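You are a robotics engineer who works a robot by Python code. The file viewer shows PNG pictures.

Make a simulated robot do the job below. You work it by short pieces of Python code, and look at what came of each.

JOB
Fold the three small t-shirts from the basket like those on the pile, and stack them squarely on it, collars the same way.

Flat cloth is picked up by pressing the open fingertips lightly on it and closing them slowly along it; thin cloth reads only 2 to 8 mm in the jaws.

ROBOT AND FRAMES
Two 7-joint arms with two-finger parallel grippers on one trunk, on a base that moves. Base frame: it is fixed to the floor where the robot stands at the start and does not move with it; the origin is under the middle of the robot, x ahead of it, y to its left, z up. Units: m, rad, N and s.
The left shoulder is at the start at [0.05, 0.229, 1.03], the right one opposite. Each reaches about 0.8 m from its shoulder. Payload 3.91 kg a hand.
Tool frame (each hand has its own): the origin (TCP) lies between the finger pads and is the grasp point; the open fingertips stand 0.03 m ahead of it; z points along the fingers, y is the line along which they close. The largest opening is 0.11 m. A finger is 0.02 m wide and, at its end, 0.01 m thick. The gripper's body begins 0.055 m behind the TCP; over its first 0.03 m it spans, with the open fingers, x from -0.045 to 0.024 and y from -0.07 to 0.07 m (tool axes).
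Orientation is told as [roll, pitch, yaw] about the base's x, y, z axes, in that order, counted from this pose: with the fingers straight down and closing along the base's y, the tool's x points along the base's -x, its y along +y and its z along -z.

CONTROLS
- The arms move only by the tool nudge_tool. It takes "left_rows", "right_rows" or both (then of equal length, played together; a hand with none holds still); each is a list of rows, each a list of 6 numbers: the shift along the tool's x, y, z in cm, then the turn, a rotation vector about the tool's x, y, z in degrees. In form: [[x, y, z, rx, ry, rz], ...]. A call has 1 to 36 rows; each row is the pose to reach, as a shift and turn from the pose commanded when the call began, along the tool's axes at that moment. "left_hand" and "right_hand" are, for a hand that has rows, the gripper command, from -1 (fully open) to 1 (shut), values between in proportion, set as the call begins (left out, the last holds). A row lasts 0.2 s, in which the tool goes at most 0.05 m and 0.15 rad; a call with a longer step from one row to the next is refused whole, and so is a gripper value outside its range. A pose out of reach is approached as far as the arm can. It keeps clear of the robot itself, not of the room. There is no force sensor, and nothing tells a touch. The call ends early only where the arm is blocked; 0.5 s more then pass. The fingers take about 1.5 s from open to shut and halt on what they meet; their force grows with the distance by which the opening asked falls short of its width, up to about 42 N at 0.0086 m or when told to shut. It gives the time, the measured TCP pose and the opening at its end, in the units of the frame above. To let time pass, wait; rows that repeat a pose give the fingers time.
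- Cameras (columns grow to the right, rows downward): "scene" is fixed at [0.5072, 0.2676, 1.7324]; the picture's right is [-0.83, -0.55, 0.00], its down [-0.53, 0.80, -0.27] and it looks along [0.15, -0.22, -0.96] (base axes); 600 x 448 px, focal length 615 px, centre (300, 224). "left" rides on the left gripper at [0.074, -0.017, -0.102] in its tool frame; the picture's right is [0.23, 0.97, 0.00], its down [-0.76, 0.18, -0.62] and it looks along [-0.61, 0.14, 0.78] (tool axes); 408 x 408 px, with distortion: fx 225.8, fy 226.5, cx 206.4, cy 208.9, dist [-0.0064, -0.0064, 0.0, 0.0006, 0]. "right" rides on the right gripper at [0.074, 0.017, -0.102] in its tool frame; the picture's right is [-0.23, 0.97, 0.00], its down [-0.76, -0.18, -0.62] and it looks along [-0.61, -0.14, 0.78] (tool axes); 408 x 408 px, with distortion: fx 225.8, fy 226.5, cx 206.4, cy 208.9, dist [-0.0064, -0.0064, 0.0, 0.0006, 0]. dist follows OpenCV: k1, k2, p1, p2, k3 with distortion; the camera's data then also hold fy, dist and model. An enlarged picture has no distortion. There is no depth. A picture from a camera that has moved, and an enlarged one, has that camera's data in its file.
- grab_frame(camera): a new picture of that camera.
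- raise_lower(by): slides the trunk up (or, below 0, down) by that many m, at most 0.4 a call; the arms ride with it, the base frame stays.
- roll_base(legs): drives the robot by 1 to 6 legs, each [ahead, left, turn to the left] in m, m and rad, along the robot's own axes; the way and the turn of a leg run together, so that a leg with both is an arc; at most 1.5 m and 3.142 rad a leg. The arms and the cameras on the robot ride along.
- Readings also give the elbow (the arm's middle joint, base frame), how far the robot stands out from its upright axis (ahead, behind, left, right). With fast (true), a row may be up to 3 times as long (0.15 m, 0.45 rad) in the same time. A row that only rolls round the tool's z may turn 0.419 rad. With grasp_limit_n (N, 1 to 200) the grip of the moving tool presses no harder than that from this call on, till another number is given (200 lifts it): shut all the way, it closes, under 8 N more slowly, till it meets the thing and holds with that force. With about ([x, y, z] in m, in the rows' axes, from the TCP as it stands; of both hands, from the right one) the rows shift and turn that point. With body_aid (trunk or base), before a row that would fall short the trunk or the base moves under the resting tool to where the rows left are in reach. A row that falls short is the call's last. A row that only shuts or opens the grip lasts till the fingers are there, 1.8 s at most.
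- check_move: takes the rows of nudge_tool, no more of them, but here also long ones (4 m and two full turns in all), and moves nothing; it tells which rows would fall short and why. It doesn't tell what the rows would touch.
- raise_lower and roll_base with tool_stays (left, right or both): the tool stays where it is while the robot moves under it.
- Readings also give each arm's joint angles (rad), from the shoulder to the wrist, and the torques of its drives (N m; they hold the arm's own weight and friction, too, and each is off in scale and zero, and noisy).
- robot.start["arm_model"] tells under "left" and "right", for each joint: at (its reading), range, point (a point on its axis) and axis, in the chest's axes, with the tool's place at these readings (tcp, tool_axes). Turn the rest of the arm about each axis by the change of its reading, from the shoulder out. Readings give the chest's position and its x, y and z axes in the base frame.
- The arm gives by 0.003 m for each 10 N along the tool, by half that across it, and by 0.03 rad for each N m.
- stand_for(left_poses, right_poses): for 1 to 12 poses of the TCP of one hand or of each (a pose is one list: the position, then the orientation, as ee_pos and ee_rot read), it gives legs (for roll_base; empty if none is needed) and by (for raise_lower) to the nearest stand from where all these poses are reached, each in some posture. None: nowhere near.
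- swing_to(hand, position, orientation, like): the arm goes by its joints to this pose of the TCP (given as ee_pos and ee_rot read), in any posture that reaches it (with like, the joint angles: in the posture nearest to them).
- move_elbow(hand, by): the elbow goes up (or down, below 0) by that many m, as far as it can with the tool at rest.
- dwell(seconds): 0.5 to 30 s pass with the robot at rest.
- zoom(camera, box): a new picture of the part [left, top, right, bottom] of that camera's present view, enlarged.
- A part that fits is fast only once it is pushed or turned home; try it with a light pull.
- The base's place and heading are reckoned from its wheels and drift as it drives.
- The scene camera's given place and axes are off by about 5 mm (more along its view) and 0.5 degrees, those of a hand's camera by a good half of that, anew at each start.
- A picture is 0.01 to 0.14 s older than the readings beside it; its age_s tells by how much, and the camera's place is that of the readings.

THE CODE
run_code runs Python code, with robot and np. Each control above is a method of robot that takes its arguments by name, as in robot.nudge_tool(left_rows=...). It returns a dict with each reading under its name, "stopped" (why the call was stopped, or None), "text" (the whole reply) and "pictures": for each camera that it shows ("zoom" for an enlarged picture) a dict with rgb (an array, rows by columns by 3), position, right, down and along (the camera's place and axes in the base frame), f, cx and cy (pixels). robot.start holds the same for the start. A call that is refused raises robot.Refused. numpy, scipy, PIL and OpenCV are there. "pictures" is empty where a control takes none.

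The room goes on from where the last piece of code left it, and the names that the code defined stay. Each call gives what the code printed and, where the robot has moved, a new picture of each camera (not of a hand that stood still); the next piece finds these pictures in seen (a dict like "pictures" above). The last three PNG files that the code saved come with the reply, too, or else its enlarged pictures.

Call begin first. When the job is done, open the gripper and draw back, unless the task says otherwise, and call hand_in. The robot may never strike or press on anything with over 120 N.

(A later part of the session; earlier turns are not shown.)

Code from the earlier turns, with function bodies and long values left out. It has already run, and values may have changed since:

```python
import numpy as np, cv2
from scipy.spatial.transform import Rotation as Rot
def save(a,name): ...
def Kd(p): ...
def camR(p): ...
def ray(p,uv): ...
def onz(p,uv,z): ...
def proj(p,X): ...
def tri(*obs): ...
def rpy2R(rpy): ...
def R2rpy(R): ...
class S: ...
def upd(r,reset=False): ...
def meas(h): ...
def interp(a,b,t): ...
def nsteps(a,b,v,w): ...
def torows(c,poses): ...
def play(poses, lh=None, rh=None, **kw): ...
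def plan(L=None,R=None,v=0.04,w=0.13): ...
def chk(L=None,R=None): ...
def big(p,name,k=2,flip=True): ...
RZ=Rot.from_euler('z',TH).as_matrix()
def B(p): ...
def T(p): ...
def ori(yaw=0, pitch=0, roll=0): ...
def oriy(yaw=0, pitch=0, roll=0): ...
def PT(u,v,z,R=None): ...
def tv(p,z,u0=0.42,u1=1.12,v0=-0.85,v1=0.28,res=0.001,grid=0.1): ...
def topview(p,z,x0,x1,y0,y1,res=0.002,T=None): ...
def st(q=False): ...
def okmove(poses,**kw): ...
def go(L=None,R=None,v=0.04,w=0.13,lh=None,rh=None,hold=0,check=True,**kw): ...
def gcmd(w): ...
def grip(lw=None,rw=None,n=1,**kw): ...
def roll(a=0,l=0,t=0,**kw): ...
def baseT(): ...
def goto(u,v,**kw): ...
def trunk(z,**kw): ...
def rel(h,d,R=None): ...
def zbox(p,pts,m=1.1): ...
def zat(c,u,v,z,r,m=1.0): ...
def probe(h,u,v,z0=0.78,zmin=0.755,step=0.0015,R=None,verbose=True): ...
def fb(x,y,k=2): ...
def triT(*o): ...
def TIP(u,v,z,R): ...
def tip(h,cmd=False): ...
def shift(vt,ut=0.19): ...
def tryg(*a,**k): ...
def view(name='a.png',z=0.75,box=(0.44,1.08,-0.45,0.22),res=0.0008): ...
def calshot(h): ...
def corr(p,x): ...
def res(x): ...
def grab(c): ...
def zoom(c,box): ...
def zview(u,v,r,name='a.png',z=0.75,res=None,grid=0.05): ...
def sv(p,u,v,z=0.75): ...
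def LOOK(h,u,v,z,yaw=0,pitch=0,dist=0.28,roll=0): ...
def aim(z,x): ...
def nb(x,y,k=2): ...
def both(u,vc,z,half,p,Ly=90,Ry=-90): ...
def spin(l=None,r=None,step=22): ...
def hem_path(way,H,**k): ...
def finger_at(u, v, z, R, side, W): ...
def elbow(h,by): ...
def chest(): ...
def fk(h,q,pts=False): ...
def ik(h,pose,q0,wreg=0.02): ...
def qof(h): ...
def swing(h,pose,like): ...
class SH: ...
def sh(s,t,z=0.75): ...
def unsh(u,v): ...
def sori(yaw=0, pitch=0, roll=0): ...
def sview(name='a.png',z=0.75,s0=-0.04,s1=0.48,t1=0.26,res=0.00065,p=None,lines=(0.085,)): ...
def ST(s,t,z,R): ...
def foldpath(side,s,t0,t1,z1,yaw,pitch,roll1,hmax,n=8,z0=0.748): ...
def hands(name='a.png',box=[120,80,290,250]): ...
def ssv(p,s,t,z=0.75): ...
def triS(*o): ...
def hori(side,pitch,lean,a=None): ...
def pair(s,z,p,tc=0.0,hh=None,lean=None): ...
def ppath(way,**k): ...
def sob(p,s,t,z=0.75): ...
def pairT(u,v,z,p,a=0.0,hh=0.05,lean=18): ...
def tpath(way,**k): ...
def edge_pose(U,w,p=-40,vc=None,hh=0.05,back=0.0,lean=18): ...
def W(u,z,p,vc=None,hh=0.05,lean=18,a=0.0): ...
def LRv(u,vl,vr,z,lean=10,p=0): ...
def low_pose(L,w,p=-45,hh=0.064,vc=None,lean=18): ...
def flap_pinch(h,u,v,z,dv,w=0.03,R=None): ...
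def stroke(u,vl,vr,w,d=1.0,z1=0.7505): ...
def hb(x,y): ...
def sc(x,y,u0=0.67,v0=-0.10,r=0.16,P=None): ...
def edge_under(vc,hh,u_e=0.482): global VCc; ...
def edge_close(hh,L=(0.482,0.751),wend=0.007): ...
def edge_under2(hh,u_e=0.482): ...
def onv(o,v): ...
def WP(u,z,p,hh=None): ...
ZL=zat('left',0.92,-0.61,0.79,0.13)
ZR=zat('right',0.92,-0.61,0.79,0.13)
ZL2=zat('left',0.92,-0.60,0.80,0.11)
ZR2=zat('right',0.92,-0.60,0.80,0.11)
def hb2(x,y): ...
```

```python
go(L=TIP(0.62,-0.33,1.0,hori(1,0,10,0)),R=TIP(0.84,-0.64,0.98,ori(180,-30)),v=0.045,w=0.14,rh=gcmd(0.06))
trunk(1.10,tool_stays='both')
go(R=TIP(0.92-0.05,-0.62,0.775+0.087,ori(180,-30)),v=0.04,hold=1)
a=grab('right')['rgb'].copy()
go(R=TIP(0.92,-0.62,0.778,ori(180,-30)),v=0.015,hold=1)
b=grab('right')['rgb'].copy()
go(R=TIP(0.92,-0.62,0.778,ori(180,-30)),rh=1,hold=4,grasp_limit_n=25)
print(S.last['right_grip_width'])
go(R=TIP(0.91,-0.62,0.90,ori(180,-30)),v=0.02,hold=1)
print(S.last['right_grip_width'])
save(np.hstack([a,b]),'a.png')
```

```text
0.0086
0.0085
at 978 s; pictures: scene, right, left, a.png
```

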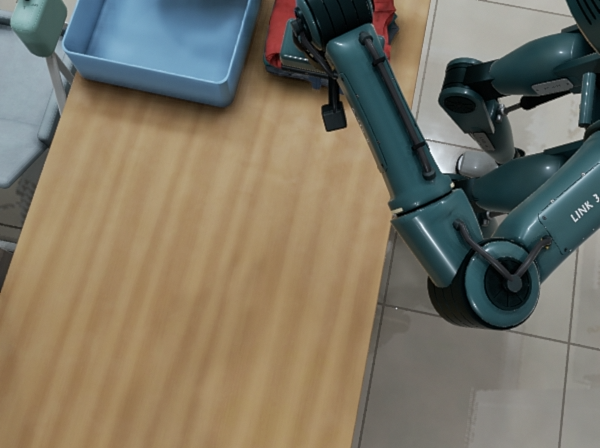

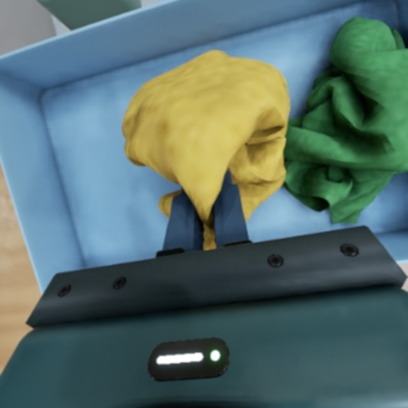

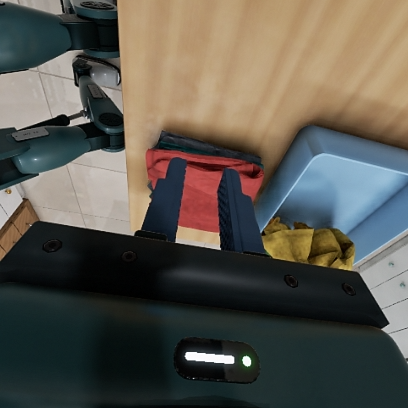

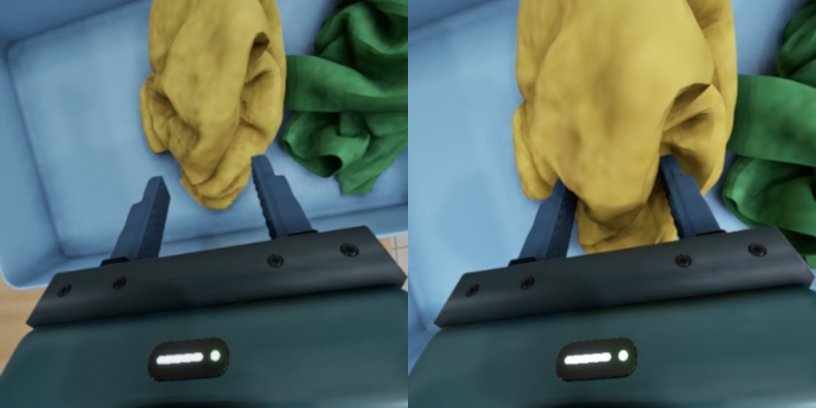

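```python
trunk(1.27)
go(R=TIP(0.89,-0.60,1.31,ori(180,-48)),v=0.03,hold=3)
print(tip('left'),tip('right'),np.round(qof('right'),2))
go(L=TIP(0.72,-0.33,1.08,hori(1,-35,35,0)),v=0.04,hold=3)
```

```text
[ 0.6188 -0.3299  1.171 ] [ 0.8904 -0.5994  1.3104] [ 1.84  0.15 -1.37  1.01  1.03 -1.37 -2.28]
at 986 s; pictures: scene, right, left
```

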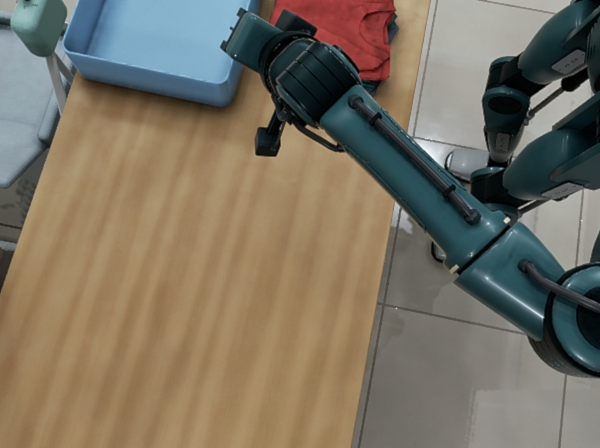

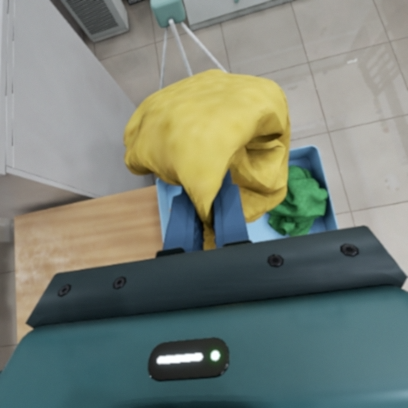

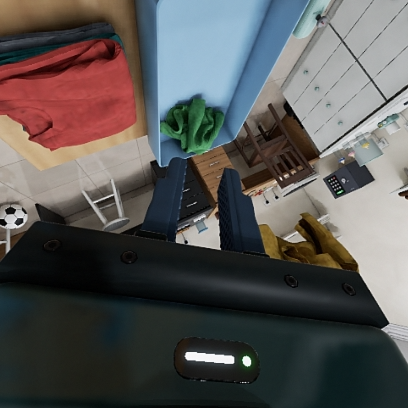

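```python
go(L=TIP(0.58,-0.28,1.05,hori(1,0,20,0)),R=TIP(0.74,-0.60,1.22,ori(180,-35)),v=0.04)
shift(-0.11); print(baseT())
print(tip('left'),tip('right'))
go(R=TIP(0.72,-0.12,1.05,ori(180,-25)),L=TIP(0.66,0.12,0.90,hori(1,-10,40,0)),v=0.04,hold=3)
p=zview(0.72,-0.12,0.25,'c.png')
```

```text
(np.float64(0.18980788256015643), np.float64(-0.10965157417032316), np.float64(0.013263552317230531))
[0.5762 0.1684 1.0516] [ 0.7415 -0.1493  1.2236]
at 999 s; pictures: scene, right, left, c.png
```

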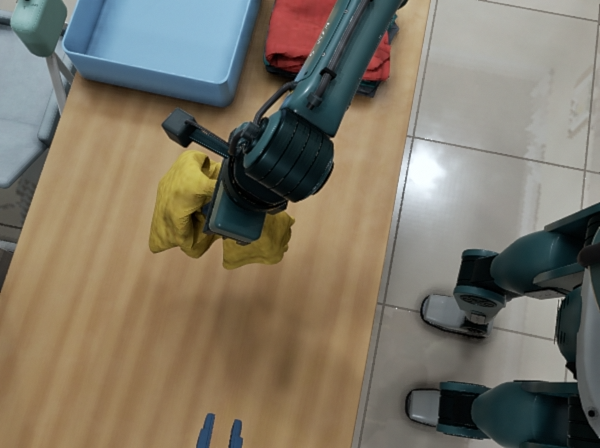

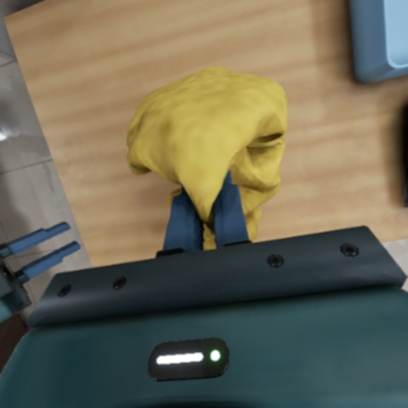

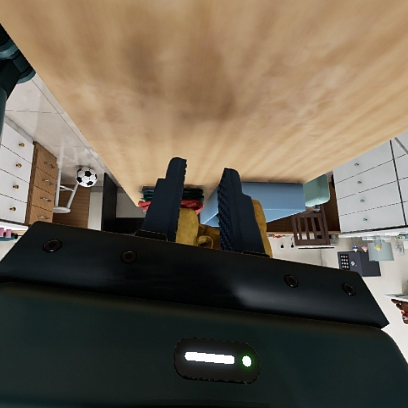

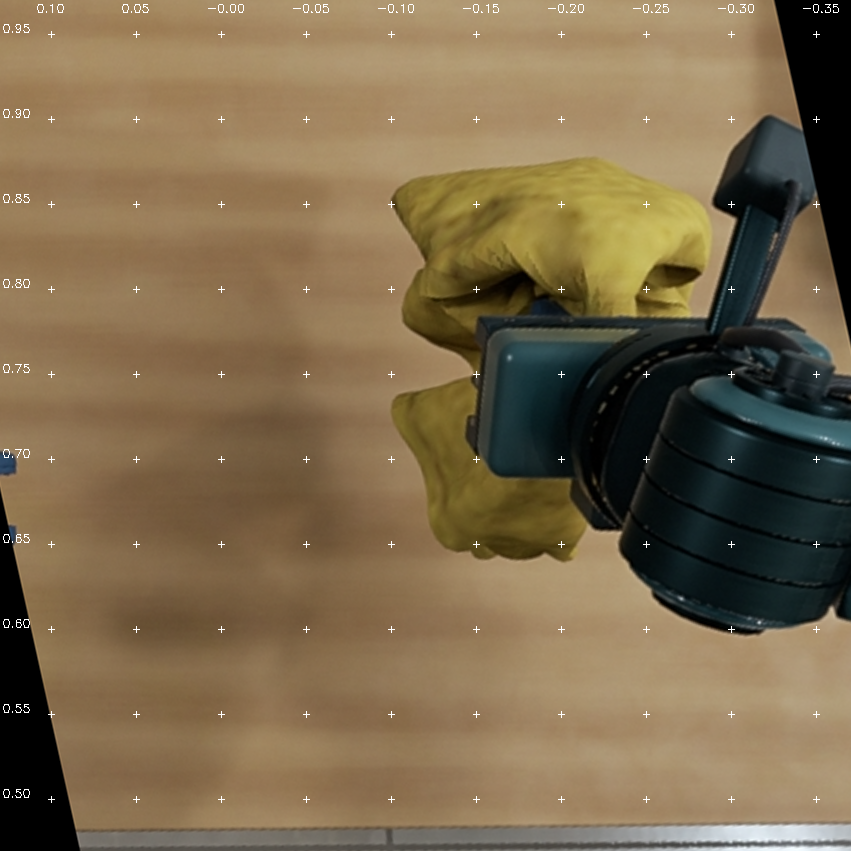

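```python
go(L=TIP(0.69,0.08,1.02,hori(1,0,40,0)),v=0.04,hold=3)
Z=zat('left',0.72,-0.12,0.94,0.15); save(cv2.resize(Z['rgb'][::-1,::-1],None,fx=2,fy=2,interpolation=cv2.INTER_CUBIC),'a.png')
```

```text
at 1002 s; pictures: scene, left, a.png
```

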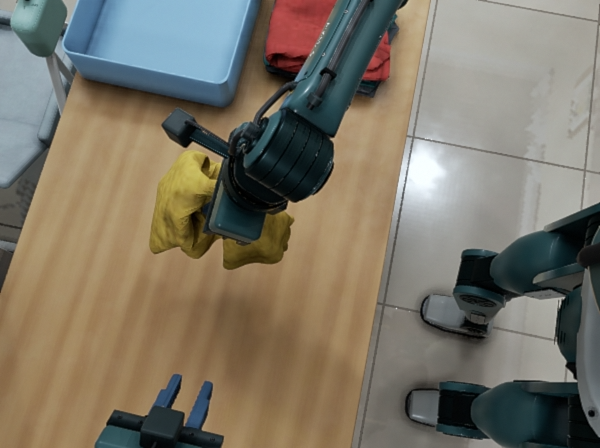

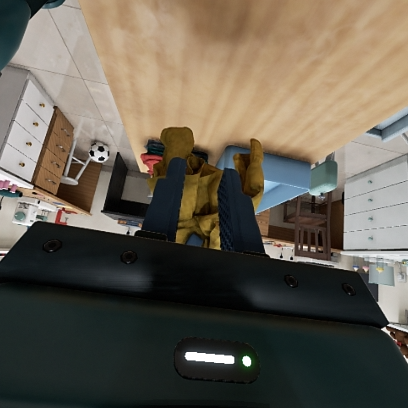

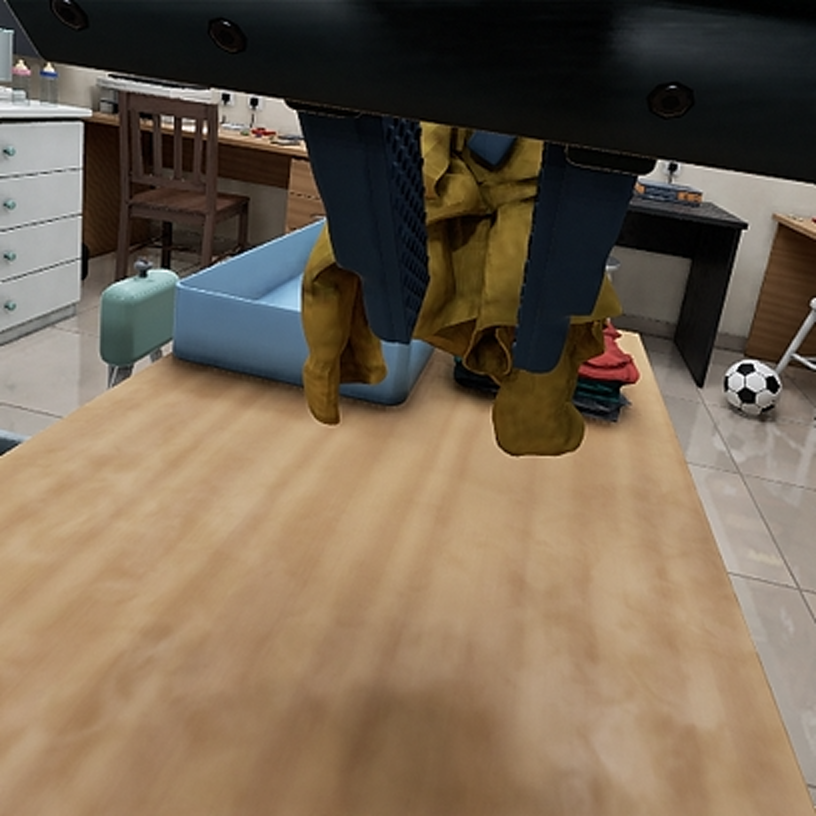

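```python
go(L=TIP(0.58,0.20,0.98,hori(1,0,10,0)),R=TIP(0.72,-0.10,0.93,ori(180,-20)),v=0.04)
trunk(1.17,tool_stays='left')
go(R=TIP(0.70,-0.10,0.80,ori(180,-15)),v=0.02)
go(R=TIP(0.70,-0.10,0.80,ori(180,-15)),rh=gcmd(0.07),hold=4,grasp_limit_n=200)
go(R=[TIP(0.68,-0.10,0.92,ori(180,-15)),TIP(0.58,-0.38,0.98,ori(100,0))],v=0.04,hold=2)
p=zview(0.70,-0.10,0.16,'c.png',z=0.77)
```

```text
at 1012 s; pictures: scene, right, left, c.png
```

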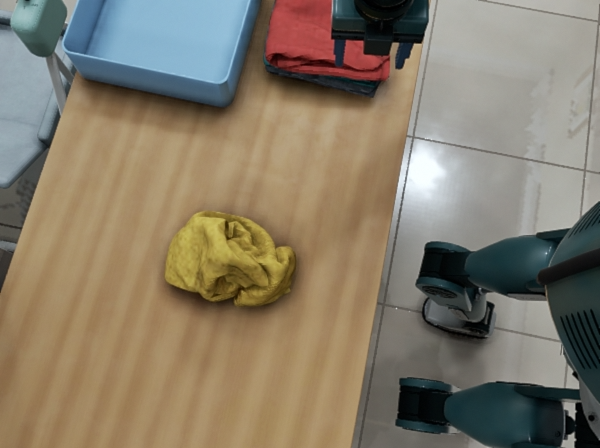

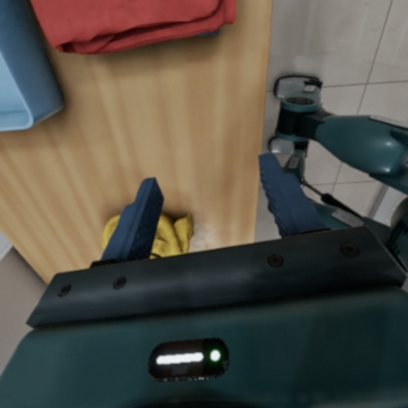

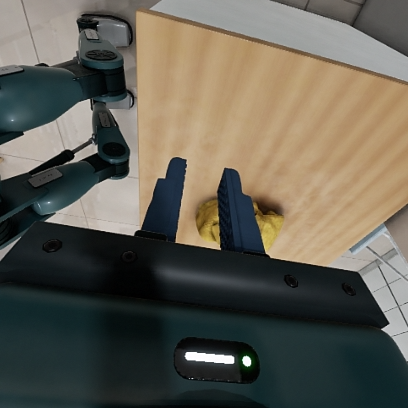

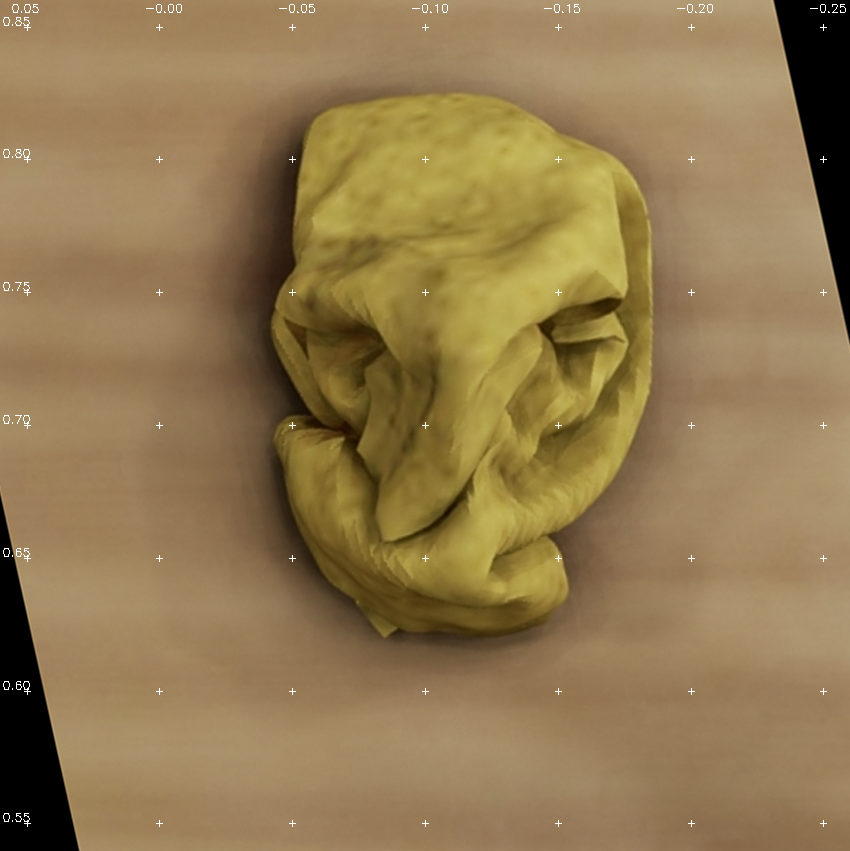

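```python
go(R=TIP(0.68,-0.10,0.88,ori(180,0)),v=0.045,w=0.14,rh=gcmd(0.05),hold=2)
ZR=zat('right',0.69,-0.10,0.79,0.07)
save(cv2.resize(ZR['rgb'],None,fx=2,fy=2,interpolation=cv2.INTER_CUBIC),'a.png')
for z in (0.77,0.79,0.81):
    o=sc(384,540,0.70,-0.10,0.16); o=sv(p,0.70+0.16-540*0.32/850,-0.10+0.16-384*0.32/850,0.77)
    P=onz(o[0],o[1],z); print(z,T(P),2*np.array(proj(ZR,P)))
```

```text
0.77 [ 0.6567 -0.0846  0.77  ] [[440.1333 596.3363]]
0.79 [ 0.655  -0.0814  0.79  ] [[427.9132 636.0292]]
0.81 [ 0.6533 -0.0783  0.81  ] [[414.1489 680.7376]]
at 1015 s; pictures: scene, right, a.png
```

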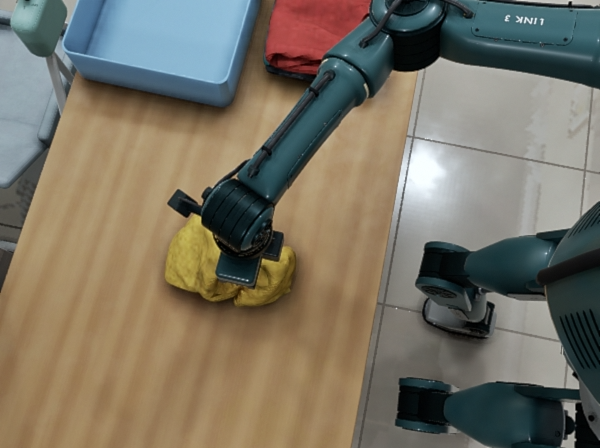

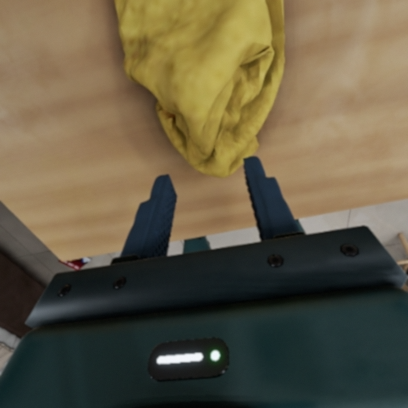

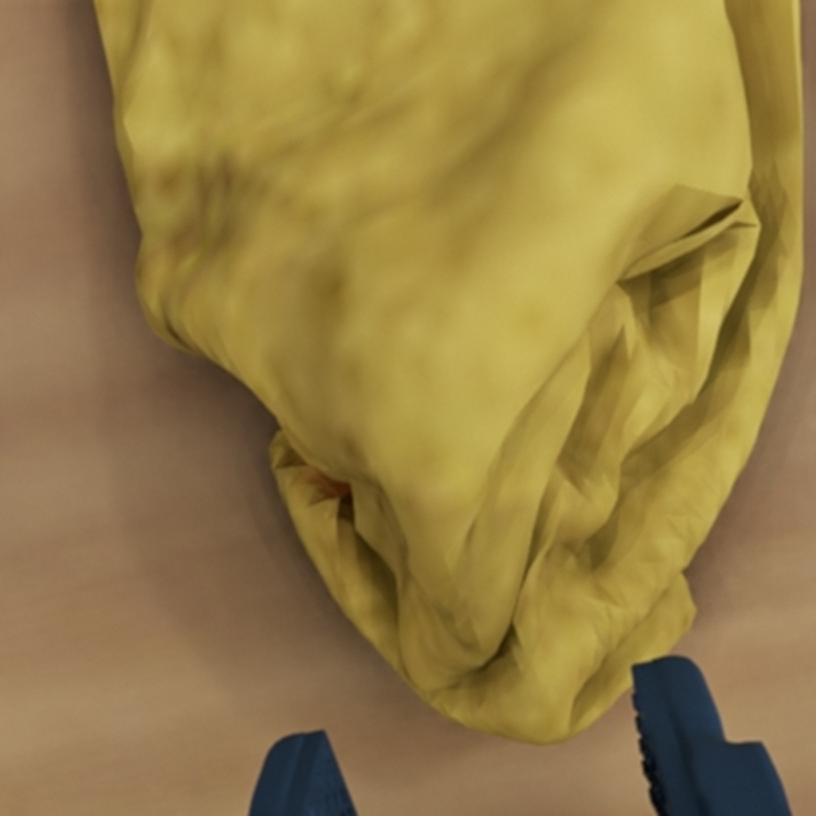

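```python
go(R=TIP(0.672,-0.088,0.803,ori(180,0)),v=0.015,hold=1)
a=grab('right')['rgb'].copy()
go(R=TIP(0.672,-0.088,0.803,ori(180,0)),rh=1,hold=4,grasp_limit_n=25)
print(S.last['right_grip_width'])
go(R=TIP(0.69,-0.09,1.0,ori(180,-10)),v=0.03,hold=1)
trunk(1.27)
go(R=TIP(0.74,-0.10,1.27,ori(180,-35)),L=TIP(0.68,0.22,1.12,hori(1,0,35,0)),v=0.04,hold=5)
print(S.last['right_grip_width'])
Z=zat('left',0.74,-0.10,1.0,0.22); save(cv2.resize(Z['rgb'][::-1,::-1],None,fx=2,fy=2,interpolation=cv2.INTER_CUBIC),'a.png')
```

```text
0.0069
0.0069
at 1025 s; pictures: scene, right, left, a.png
```

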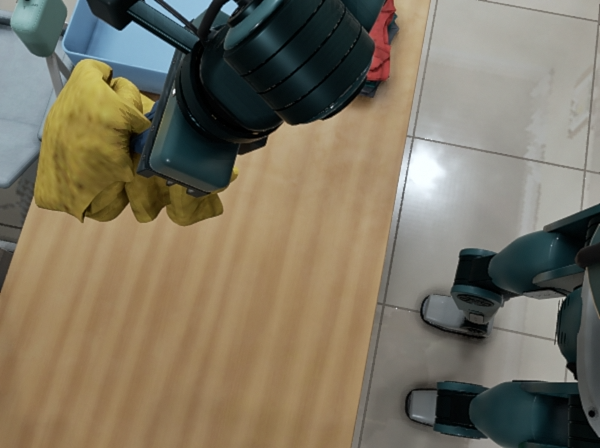

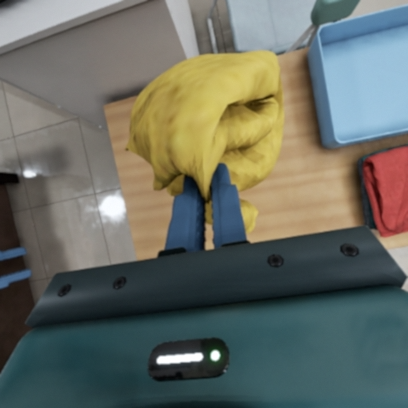

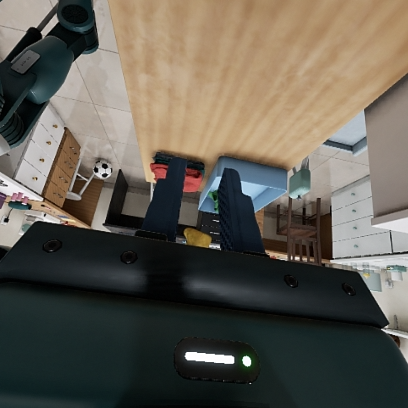

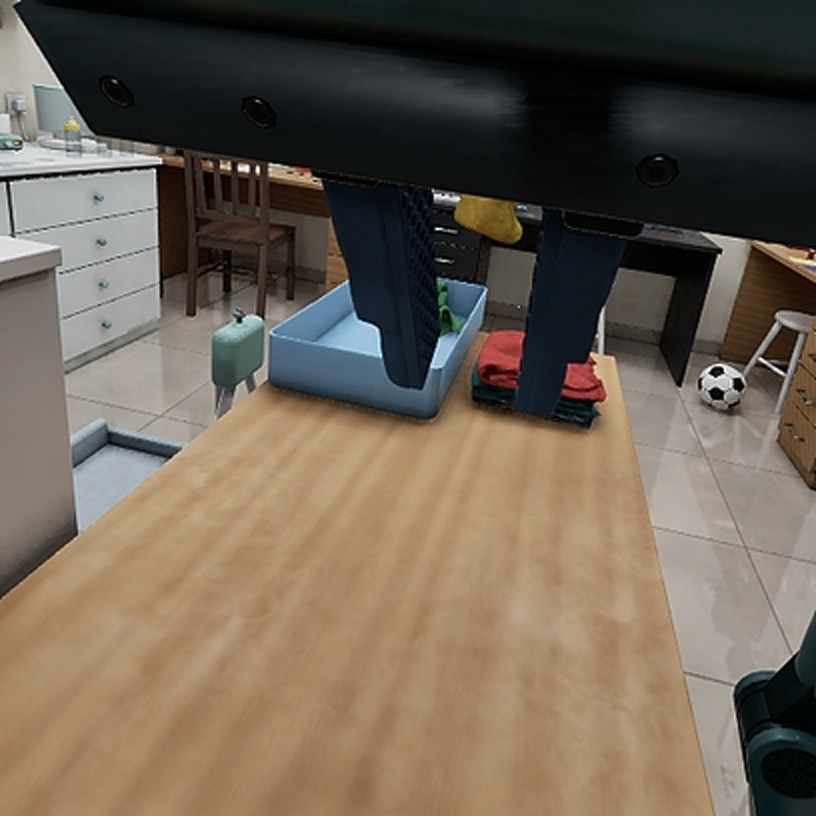

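```python
go(R=TIP(0.72,-0.12,1.12,ori(180,-20)),L=TIP(0.70,0.10,1.06,hori(1,0,40,0)),v=0.04,lh=-1,hold=5,grasp_limit_n=None) if False else None
go(R=TIP(0.72,-0.12,1.12,ori(180,-20)),v=0.04)
go(L=TIP(0.71,0.08,1.06,hori(1,0,45,0)),v=0.04,lh=-1,hold=5,grasp_limit_n=200)
ZL=zat('left',0.73,-0.12,1.02,0.11); save(cv2.resize(ZL['rgb'][::-1,::-1],None,fx=2,fy=2,interpolation=cv2.INTER_CUBIC),'a.png')
print(S.last['right_grip_width'])
```

```text
0.0068
at 1030 s; pictures: scene, right, left, a.png
```

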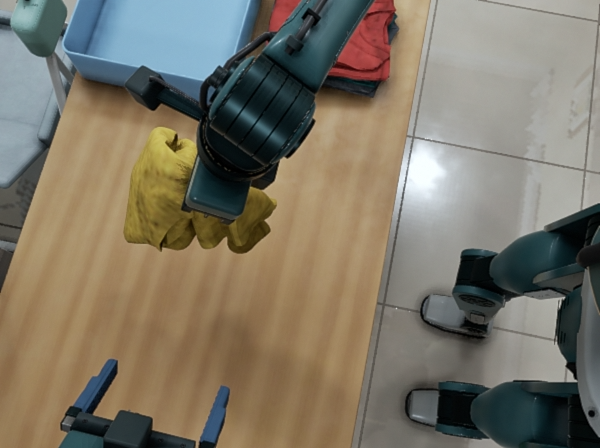

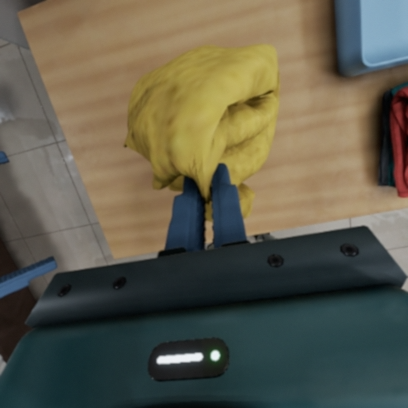

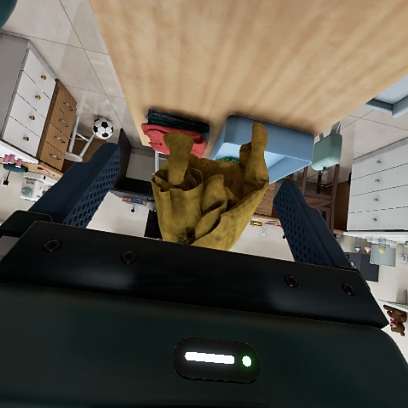

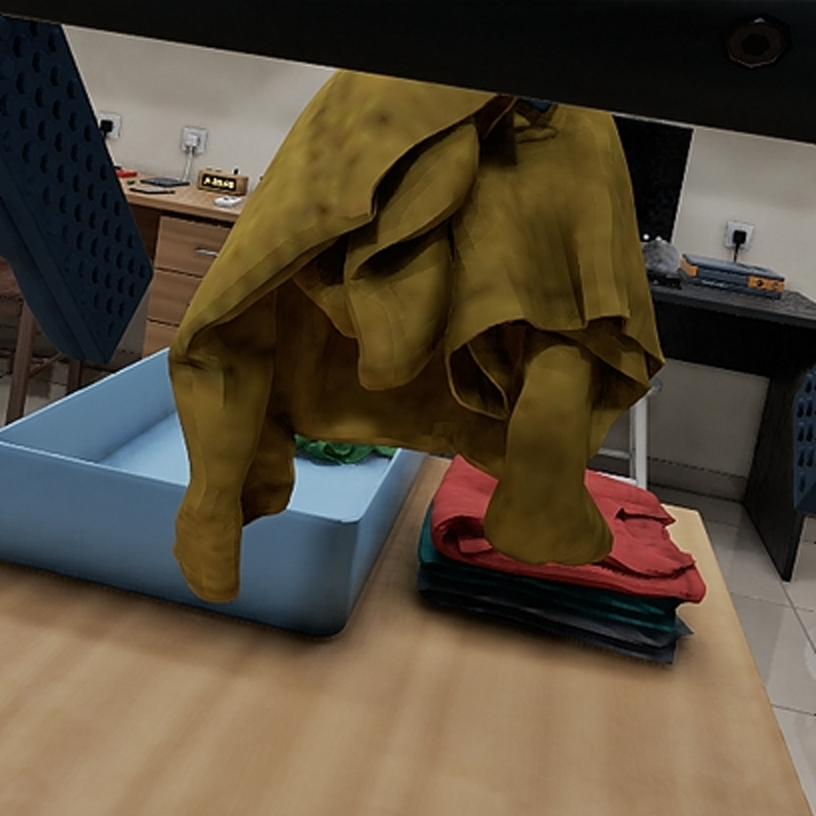

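```python
Z1=ZL
go(L=TIP(0.60,0.02,1.02,RZ@Rot.from_euler('z',25,degrees=True).as_matrix()@RZ.T@hori(1,0,50,0)),v=0.04,hold=4)
Z2=zat('left',0.68,-0.12,1.02,0.09); save(cv2.resize(Z2['rgb'][::-1,::-1],None,fx=2,fy=2,interpolation=cv2.INTER_CUBIC),'a.png')
p=zat('scene',0.70,-0.12,1.03,0.11); save(p['rgb'],'b.png')
```

```text
at 1034 s; pictures: scene, left, a.png, b.png
```

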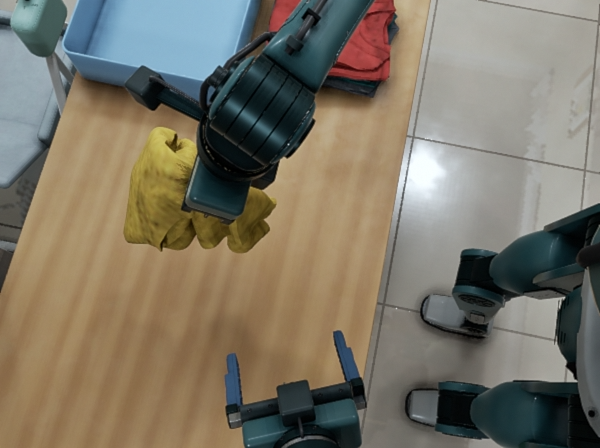

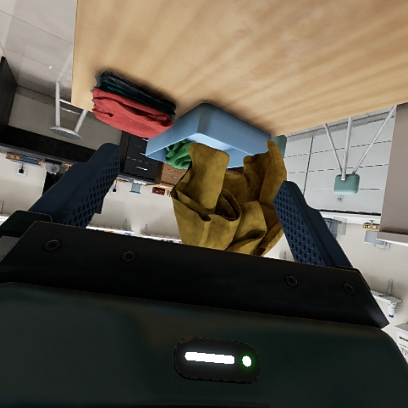

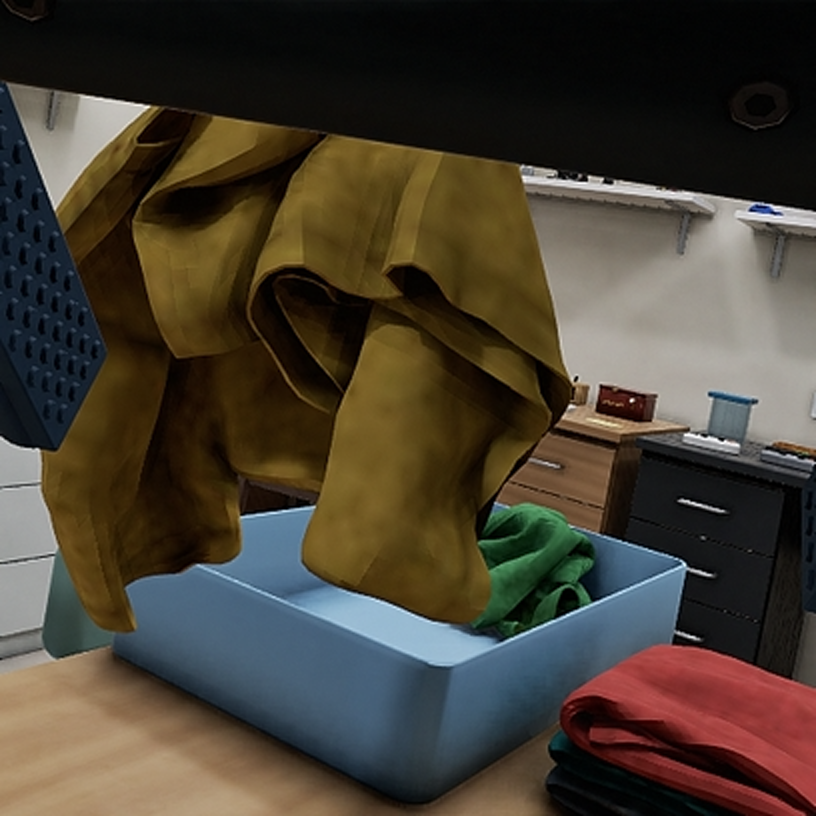

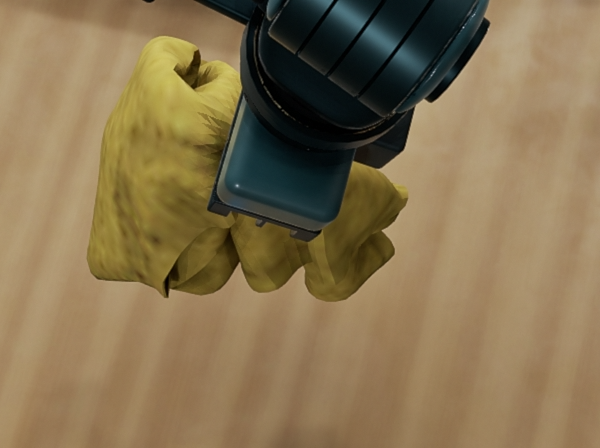

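```python
def F(Z,x,y,k=2): return (Z,(407-x/k,407-y/k))
print('corner',triT(F(Z1,662,362),F(Z2,570,392)),triT(F(Z1,662,362),F(Z2,570,392),(p,(406,196))))
print('pleat2',triT(F(Z1,612,320),F(Z2,400,268)))
print('pleat1',triT(F(Z1,447,350),F(Z2,250,300)))
print('tongue',triT(F(Z1,610,552),F(Z2,482,615)),triT(F(Z1,487,535),F(Z2,303,560)))
print(tip('right'))
```

```text
corner (array([ 0.6478, -0.143 ,  1.0281]), [0.0018, 0.0018]) (array([ 0.648 , -0.143 ,  1.0281]), [0.0019, 0.0018, 0.0003])
pleat2 (array([ 0.6735, -0.0773,  1.0539]), [0.0, 0.0])
pleat1 (array([ 0.7239, -0.0771,  1.0356]), [0.0018, 0.0018])
tongue (array([ 0.6549, -0.1249,  0.9576]), [0.0001, 0.0001]) (array([ 0.7012, -0.0956,  0.965 ]), [0.0011, 0.0011])
[ 0.7191 -0.1185  1.119 ]
at 1034 s; pictures: none, as the robot has not moved
```

```python
RLs=hori(1,0,80,0)
go(L=[TIP(0.64,0.0,0.99,hori(1,0,65,0)),TIP(0.678,-0.04,0.98,RLs)],v=0.04,lh=gcmd(0.09))
go(L=TIP(0.678,-0.128,0.976,RLs),v=0.02,hold=1)
a=grab('left')['rgb'][::-1,::-1].copy()
go(L=TIP(0.678,-0.128,0.976,RLs),lh=1,hold=5,grasp_limit_n=25)
print(S.last['left_grip_width'])
b=grab('left')['rgb'][::-1,::-1].copy(); save(np.hstack([a,b]),'a.png')
```

```text
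0.0042
at 1044 s; pictures: scene, left, a.png
```

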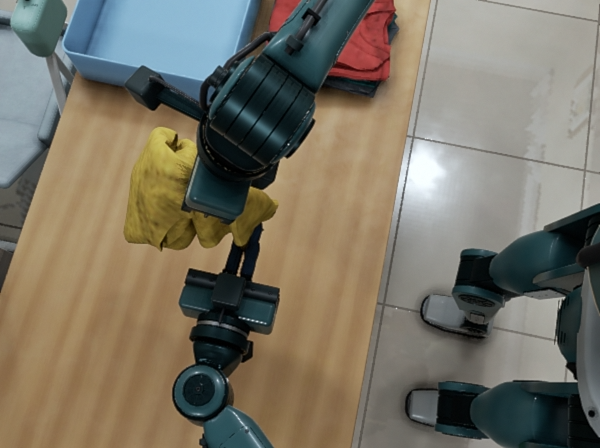

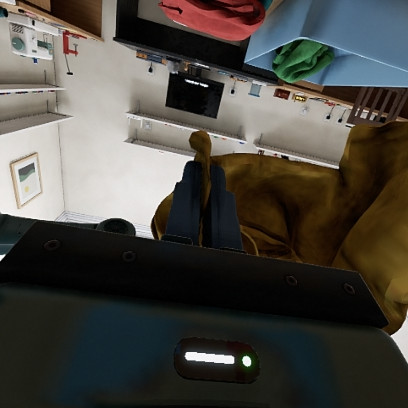

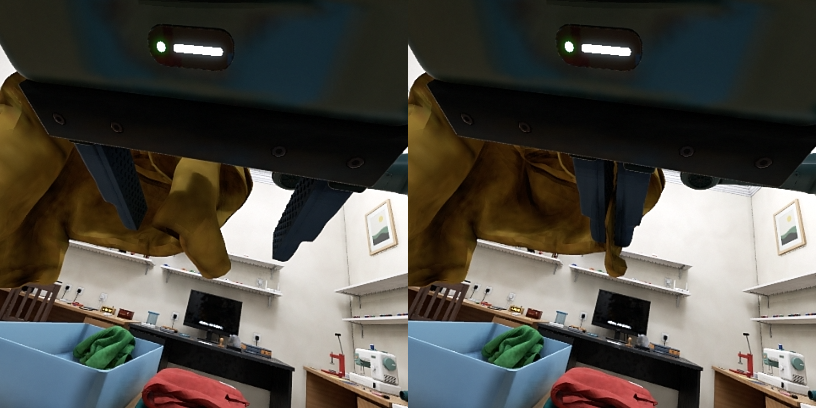

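```python
go(L=[TIP(0.68,-0.05,0.99,hori(1,0,70,0)),TIP(0.70,0.0,1.06,hori(1,0,50,0))],v=0.03)
go(R=TIP(0.72,-0.12,1.11,ori(180,-20)),rh=gcmd(0.07),hold=4,grasp_limit_n=200)
go(R=[TIP(0.70,-0.20,1.17,ori(180,-20)),TIP(0.66,-0.40,1.12,hori(-1,0,30,0))],v=0.045,w=0.14)
go(L=TIP(0.72,-0.05,1.30,hori(1,-20,35,0)),v=0.035,hold=6)
print(S.last['left_grip_width'])
ZR=zat('right',0.72,-0.05,1.0,0.26); save(cv2.resize(ZR['rgb'][::-1,::-1],None,fx=2,fy=2,interpolation=cv2.INTER_CUBIC),'a.png')
```

```text
0.0042
at 1056 s; pictures: scene, right, left, a.png
```

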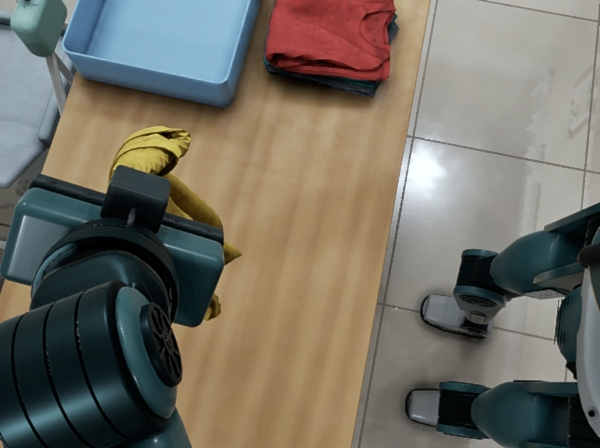

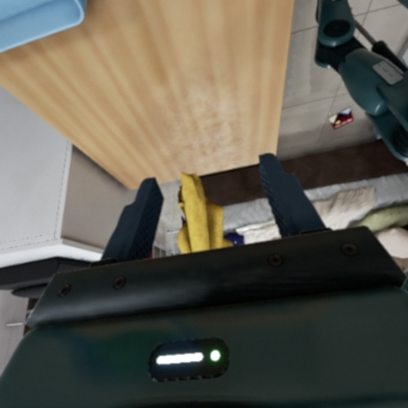

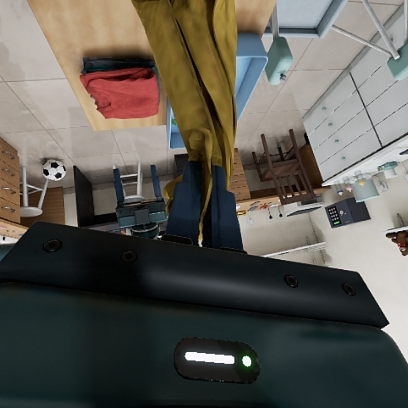

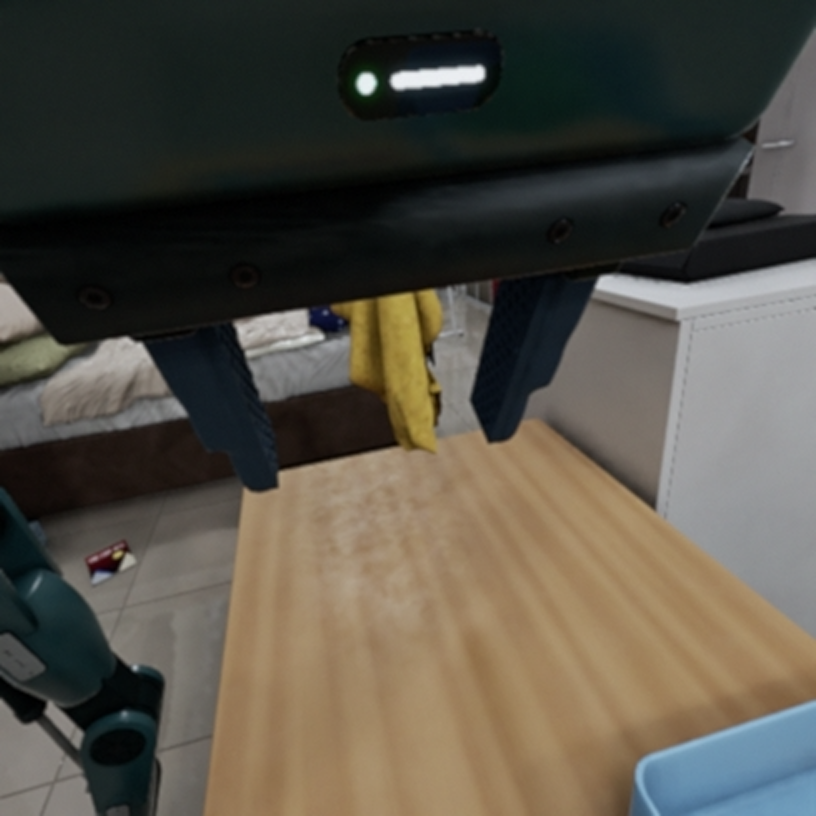

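```python
def side_view(h,u,v,z,r,name='a.png',k=2):
    Z=zat(h,u,v,z,r); save(cv2.resize(Z['rgb'][::-1,::-1],None,fx=k,fy=k,interpolation=cv2.INTER_CUBIC),name); return Z
go(R=TIP(0.68,-0.36,1.17,hori(-1,0,55,0)),v=0.04,rh=-1,hold=5)
Z1=side_view('right',0.72,-0.05,1.08,0.2)
Z1b=side_view('right',0.72,-0.05,0.97,0.1,'b.png')
```

```text
at 1059 s; pictures: scene, right, a.png, b.png
```

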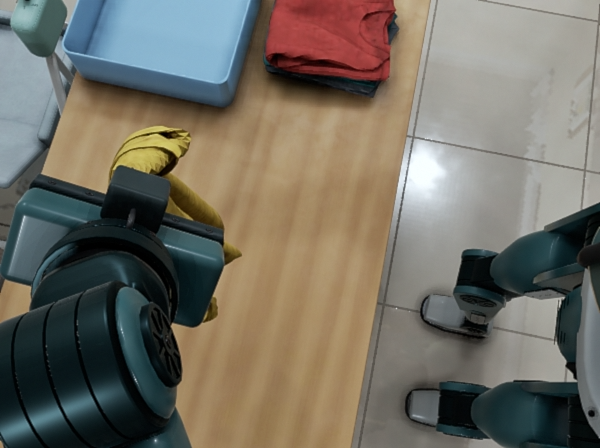

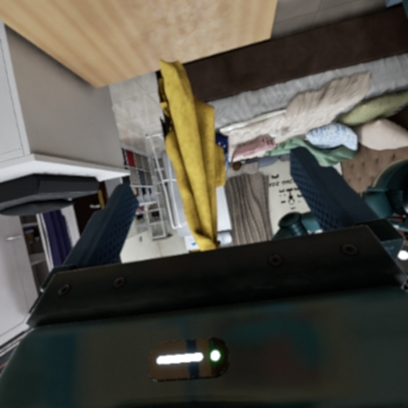

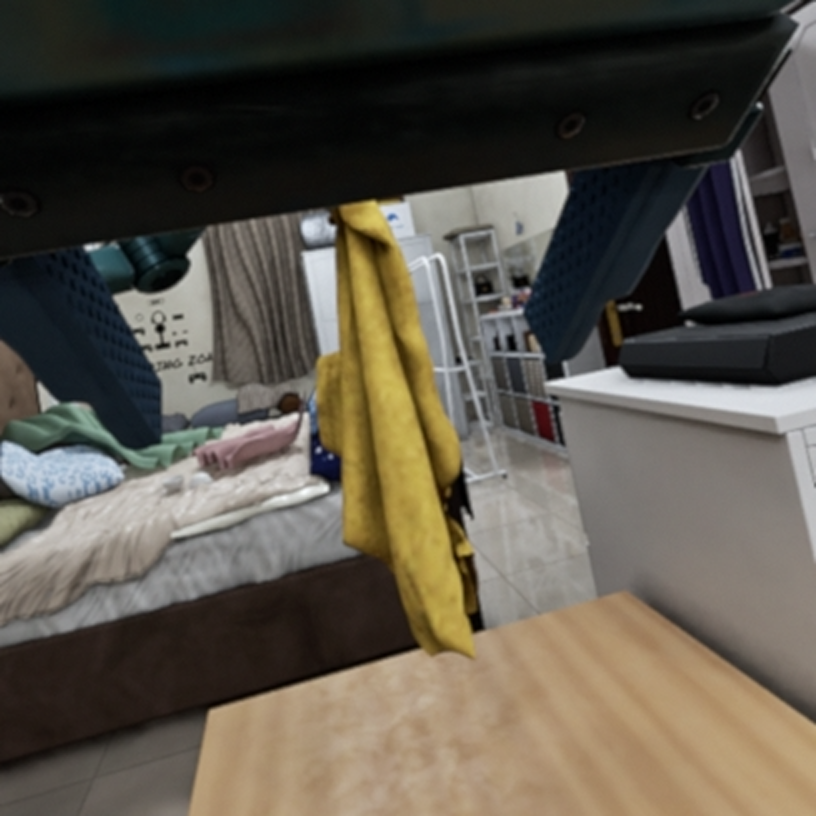

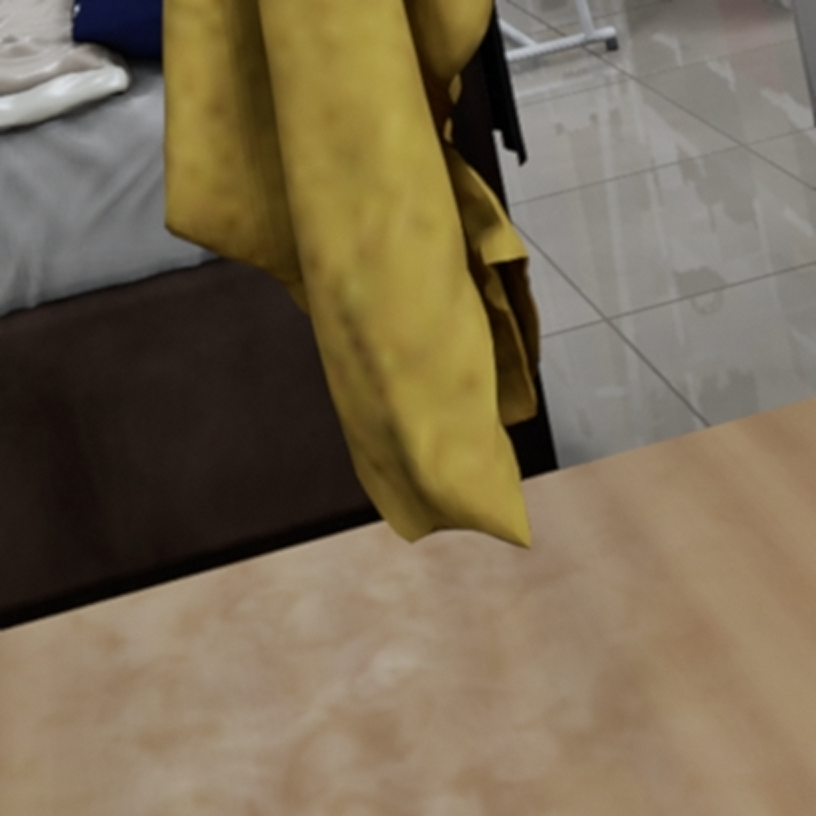

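```python
go(L=TIP(0.72,-0.05,1.19,hori(1,-20,35,0)),R=TIP(0.62,-0.22,1.16,RZ@Rot.from_euler('z',-25,degrees=True).as_matrix()@RZ.T@hori(-1,0,55,0)),v=0.03,hold=6)
Z1=side_view('right',0.70,-0.04,1.10,0.13)
Z2=zoom('left',[100,0,330,230]); save(cv2.resize(Z2['rgb'][::-1,::-1],None,fx=2,fy=2,interpolation=cv2.INTER_CUBIC),'b.png')
```

```text
at 1062 s; pictures: scene, right, left, a.png, b.png
```

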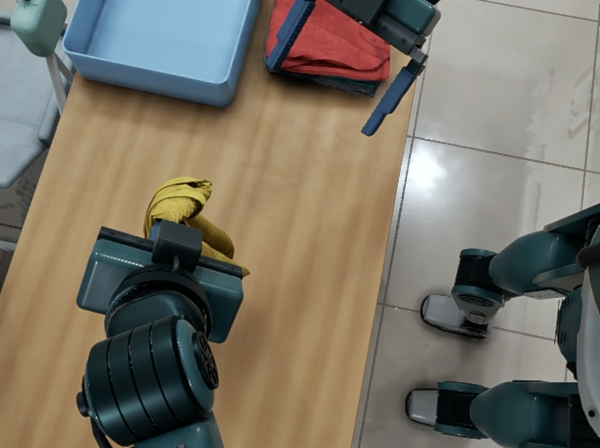

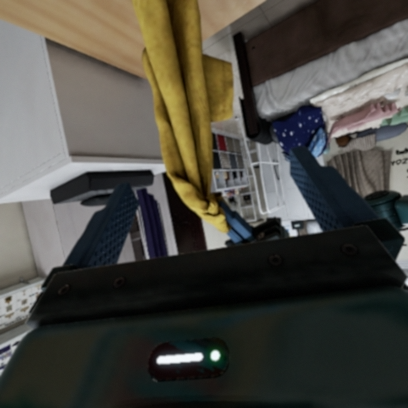

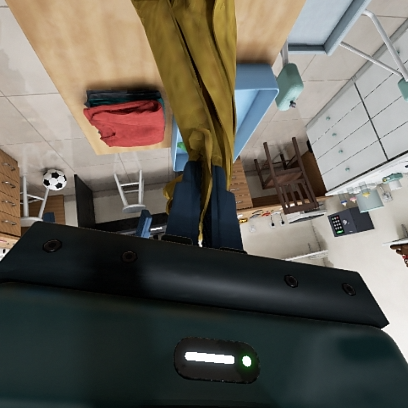

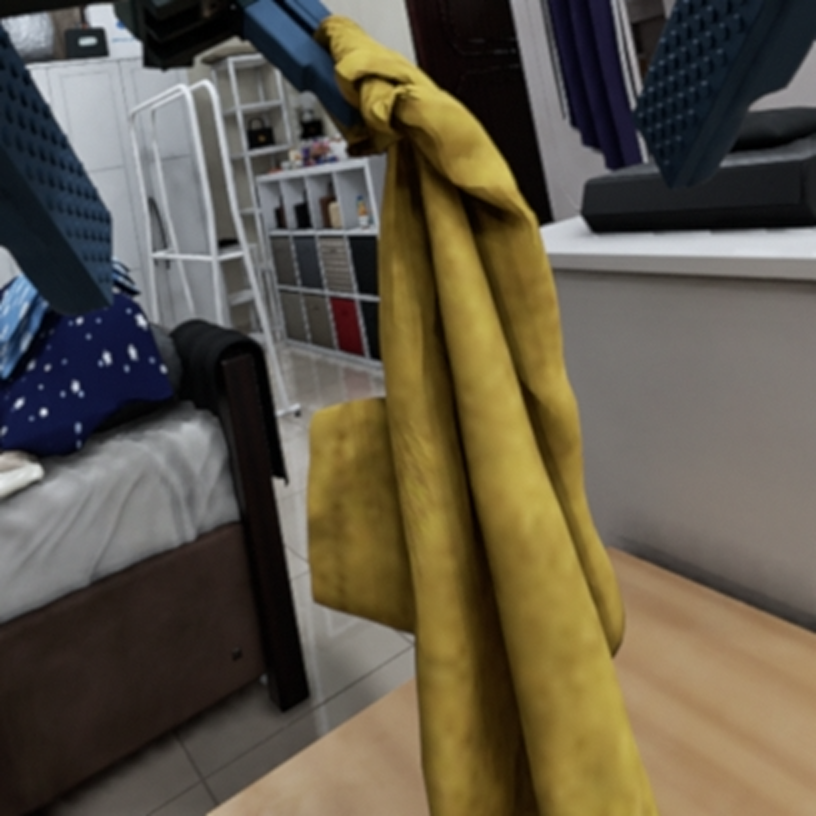

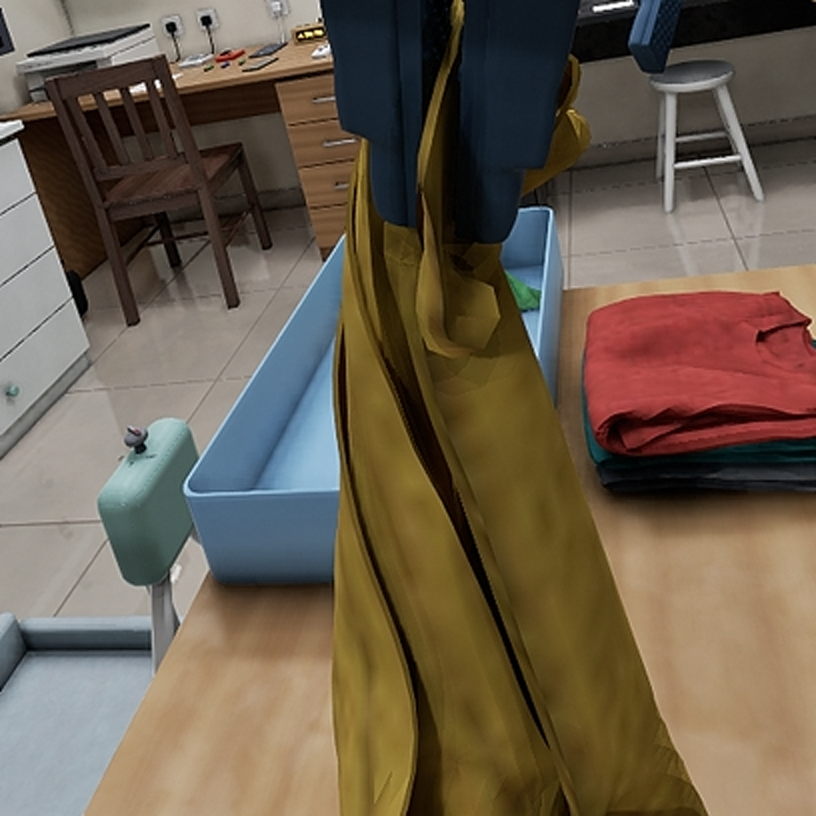

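```python
def yawed(R,deg): return RZ@Rot.from_euler('z',deg,degrees=True).as_matrix()@RZ.T@R
go(R=TIP(0.56,-0.16,1.06,yawed(hori(-1,0,55,0),-40)),v=0.03,hold=4)
Z2=side_view('right',0.68,-0.0,1.02,0.11)
p=zat('scene',0.68,-0.02,1.03,0.10); save(p['rgb'],'b.png')
```

```text
Traceback (most recent call last):
  File "code213", line 2, in <module>
    go(R=TIP(0.56,-0.16,1.06,yawed(hori(-1,0,55,0),-40)),v=0.03,hold=4)
    ~~^^^^^^^^^^^^^^^^^^^^^^^^^^^^^^^^^^^^^^^^^^^^^^^^^^^^^^^^^^^^^^^^^
RuntimeError: not moved: right hand would fall short: row 5 (row 5: joint 4 at its end (1 is at the shoulder); short by 0.014 m and 0.035 rad; the last pose is in reach with the trunk moved by -0.2 m; with body_aid the robot looks for a place from which the rows are in reach)
at 1062 s; pictures: scene
```

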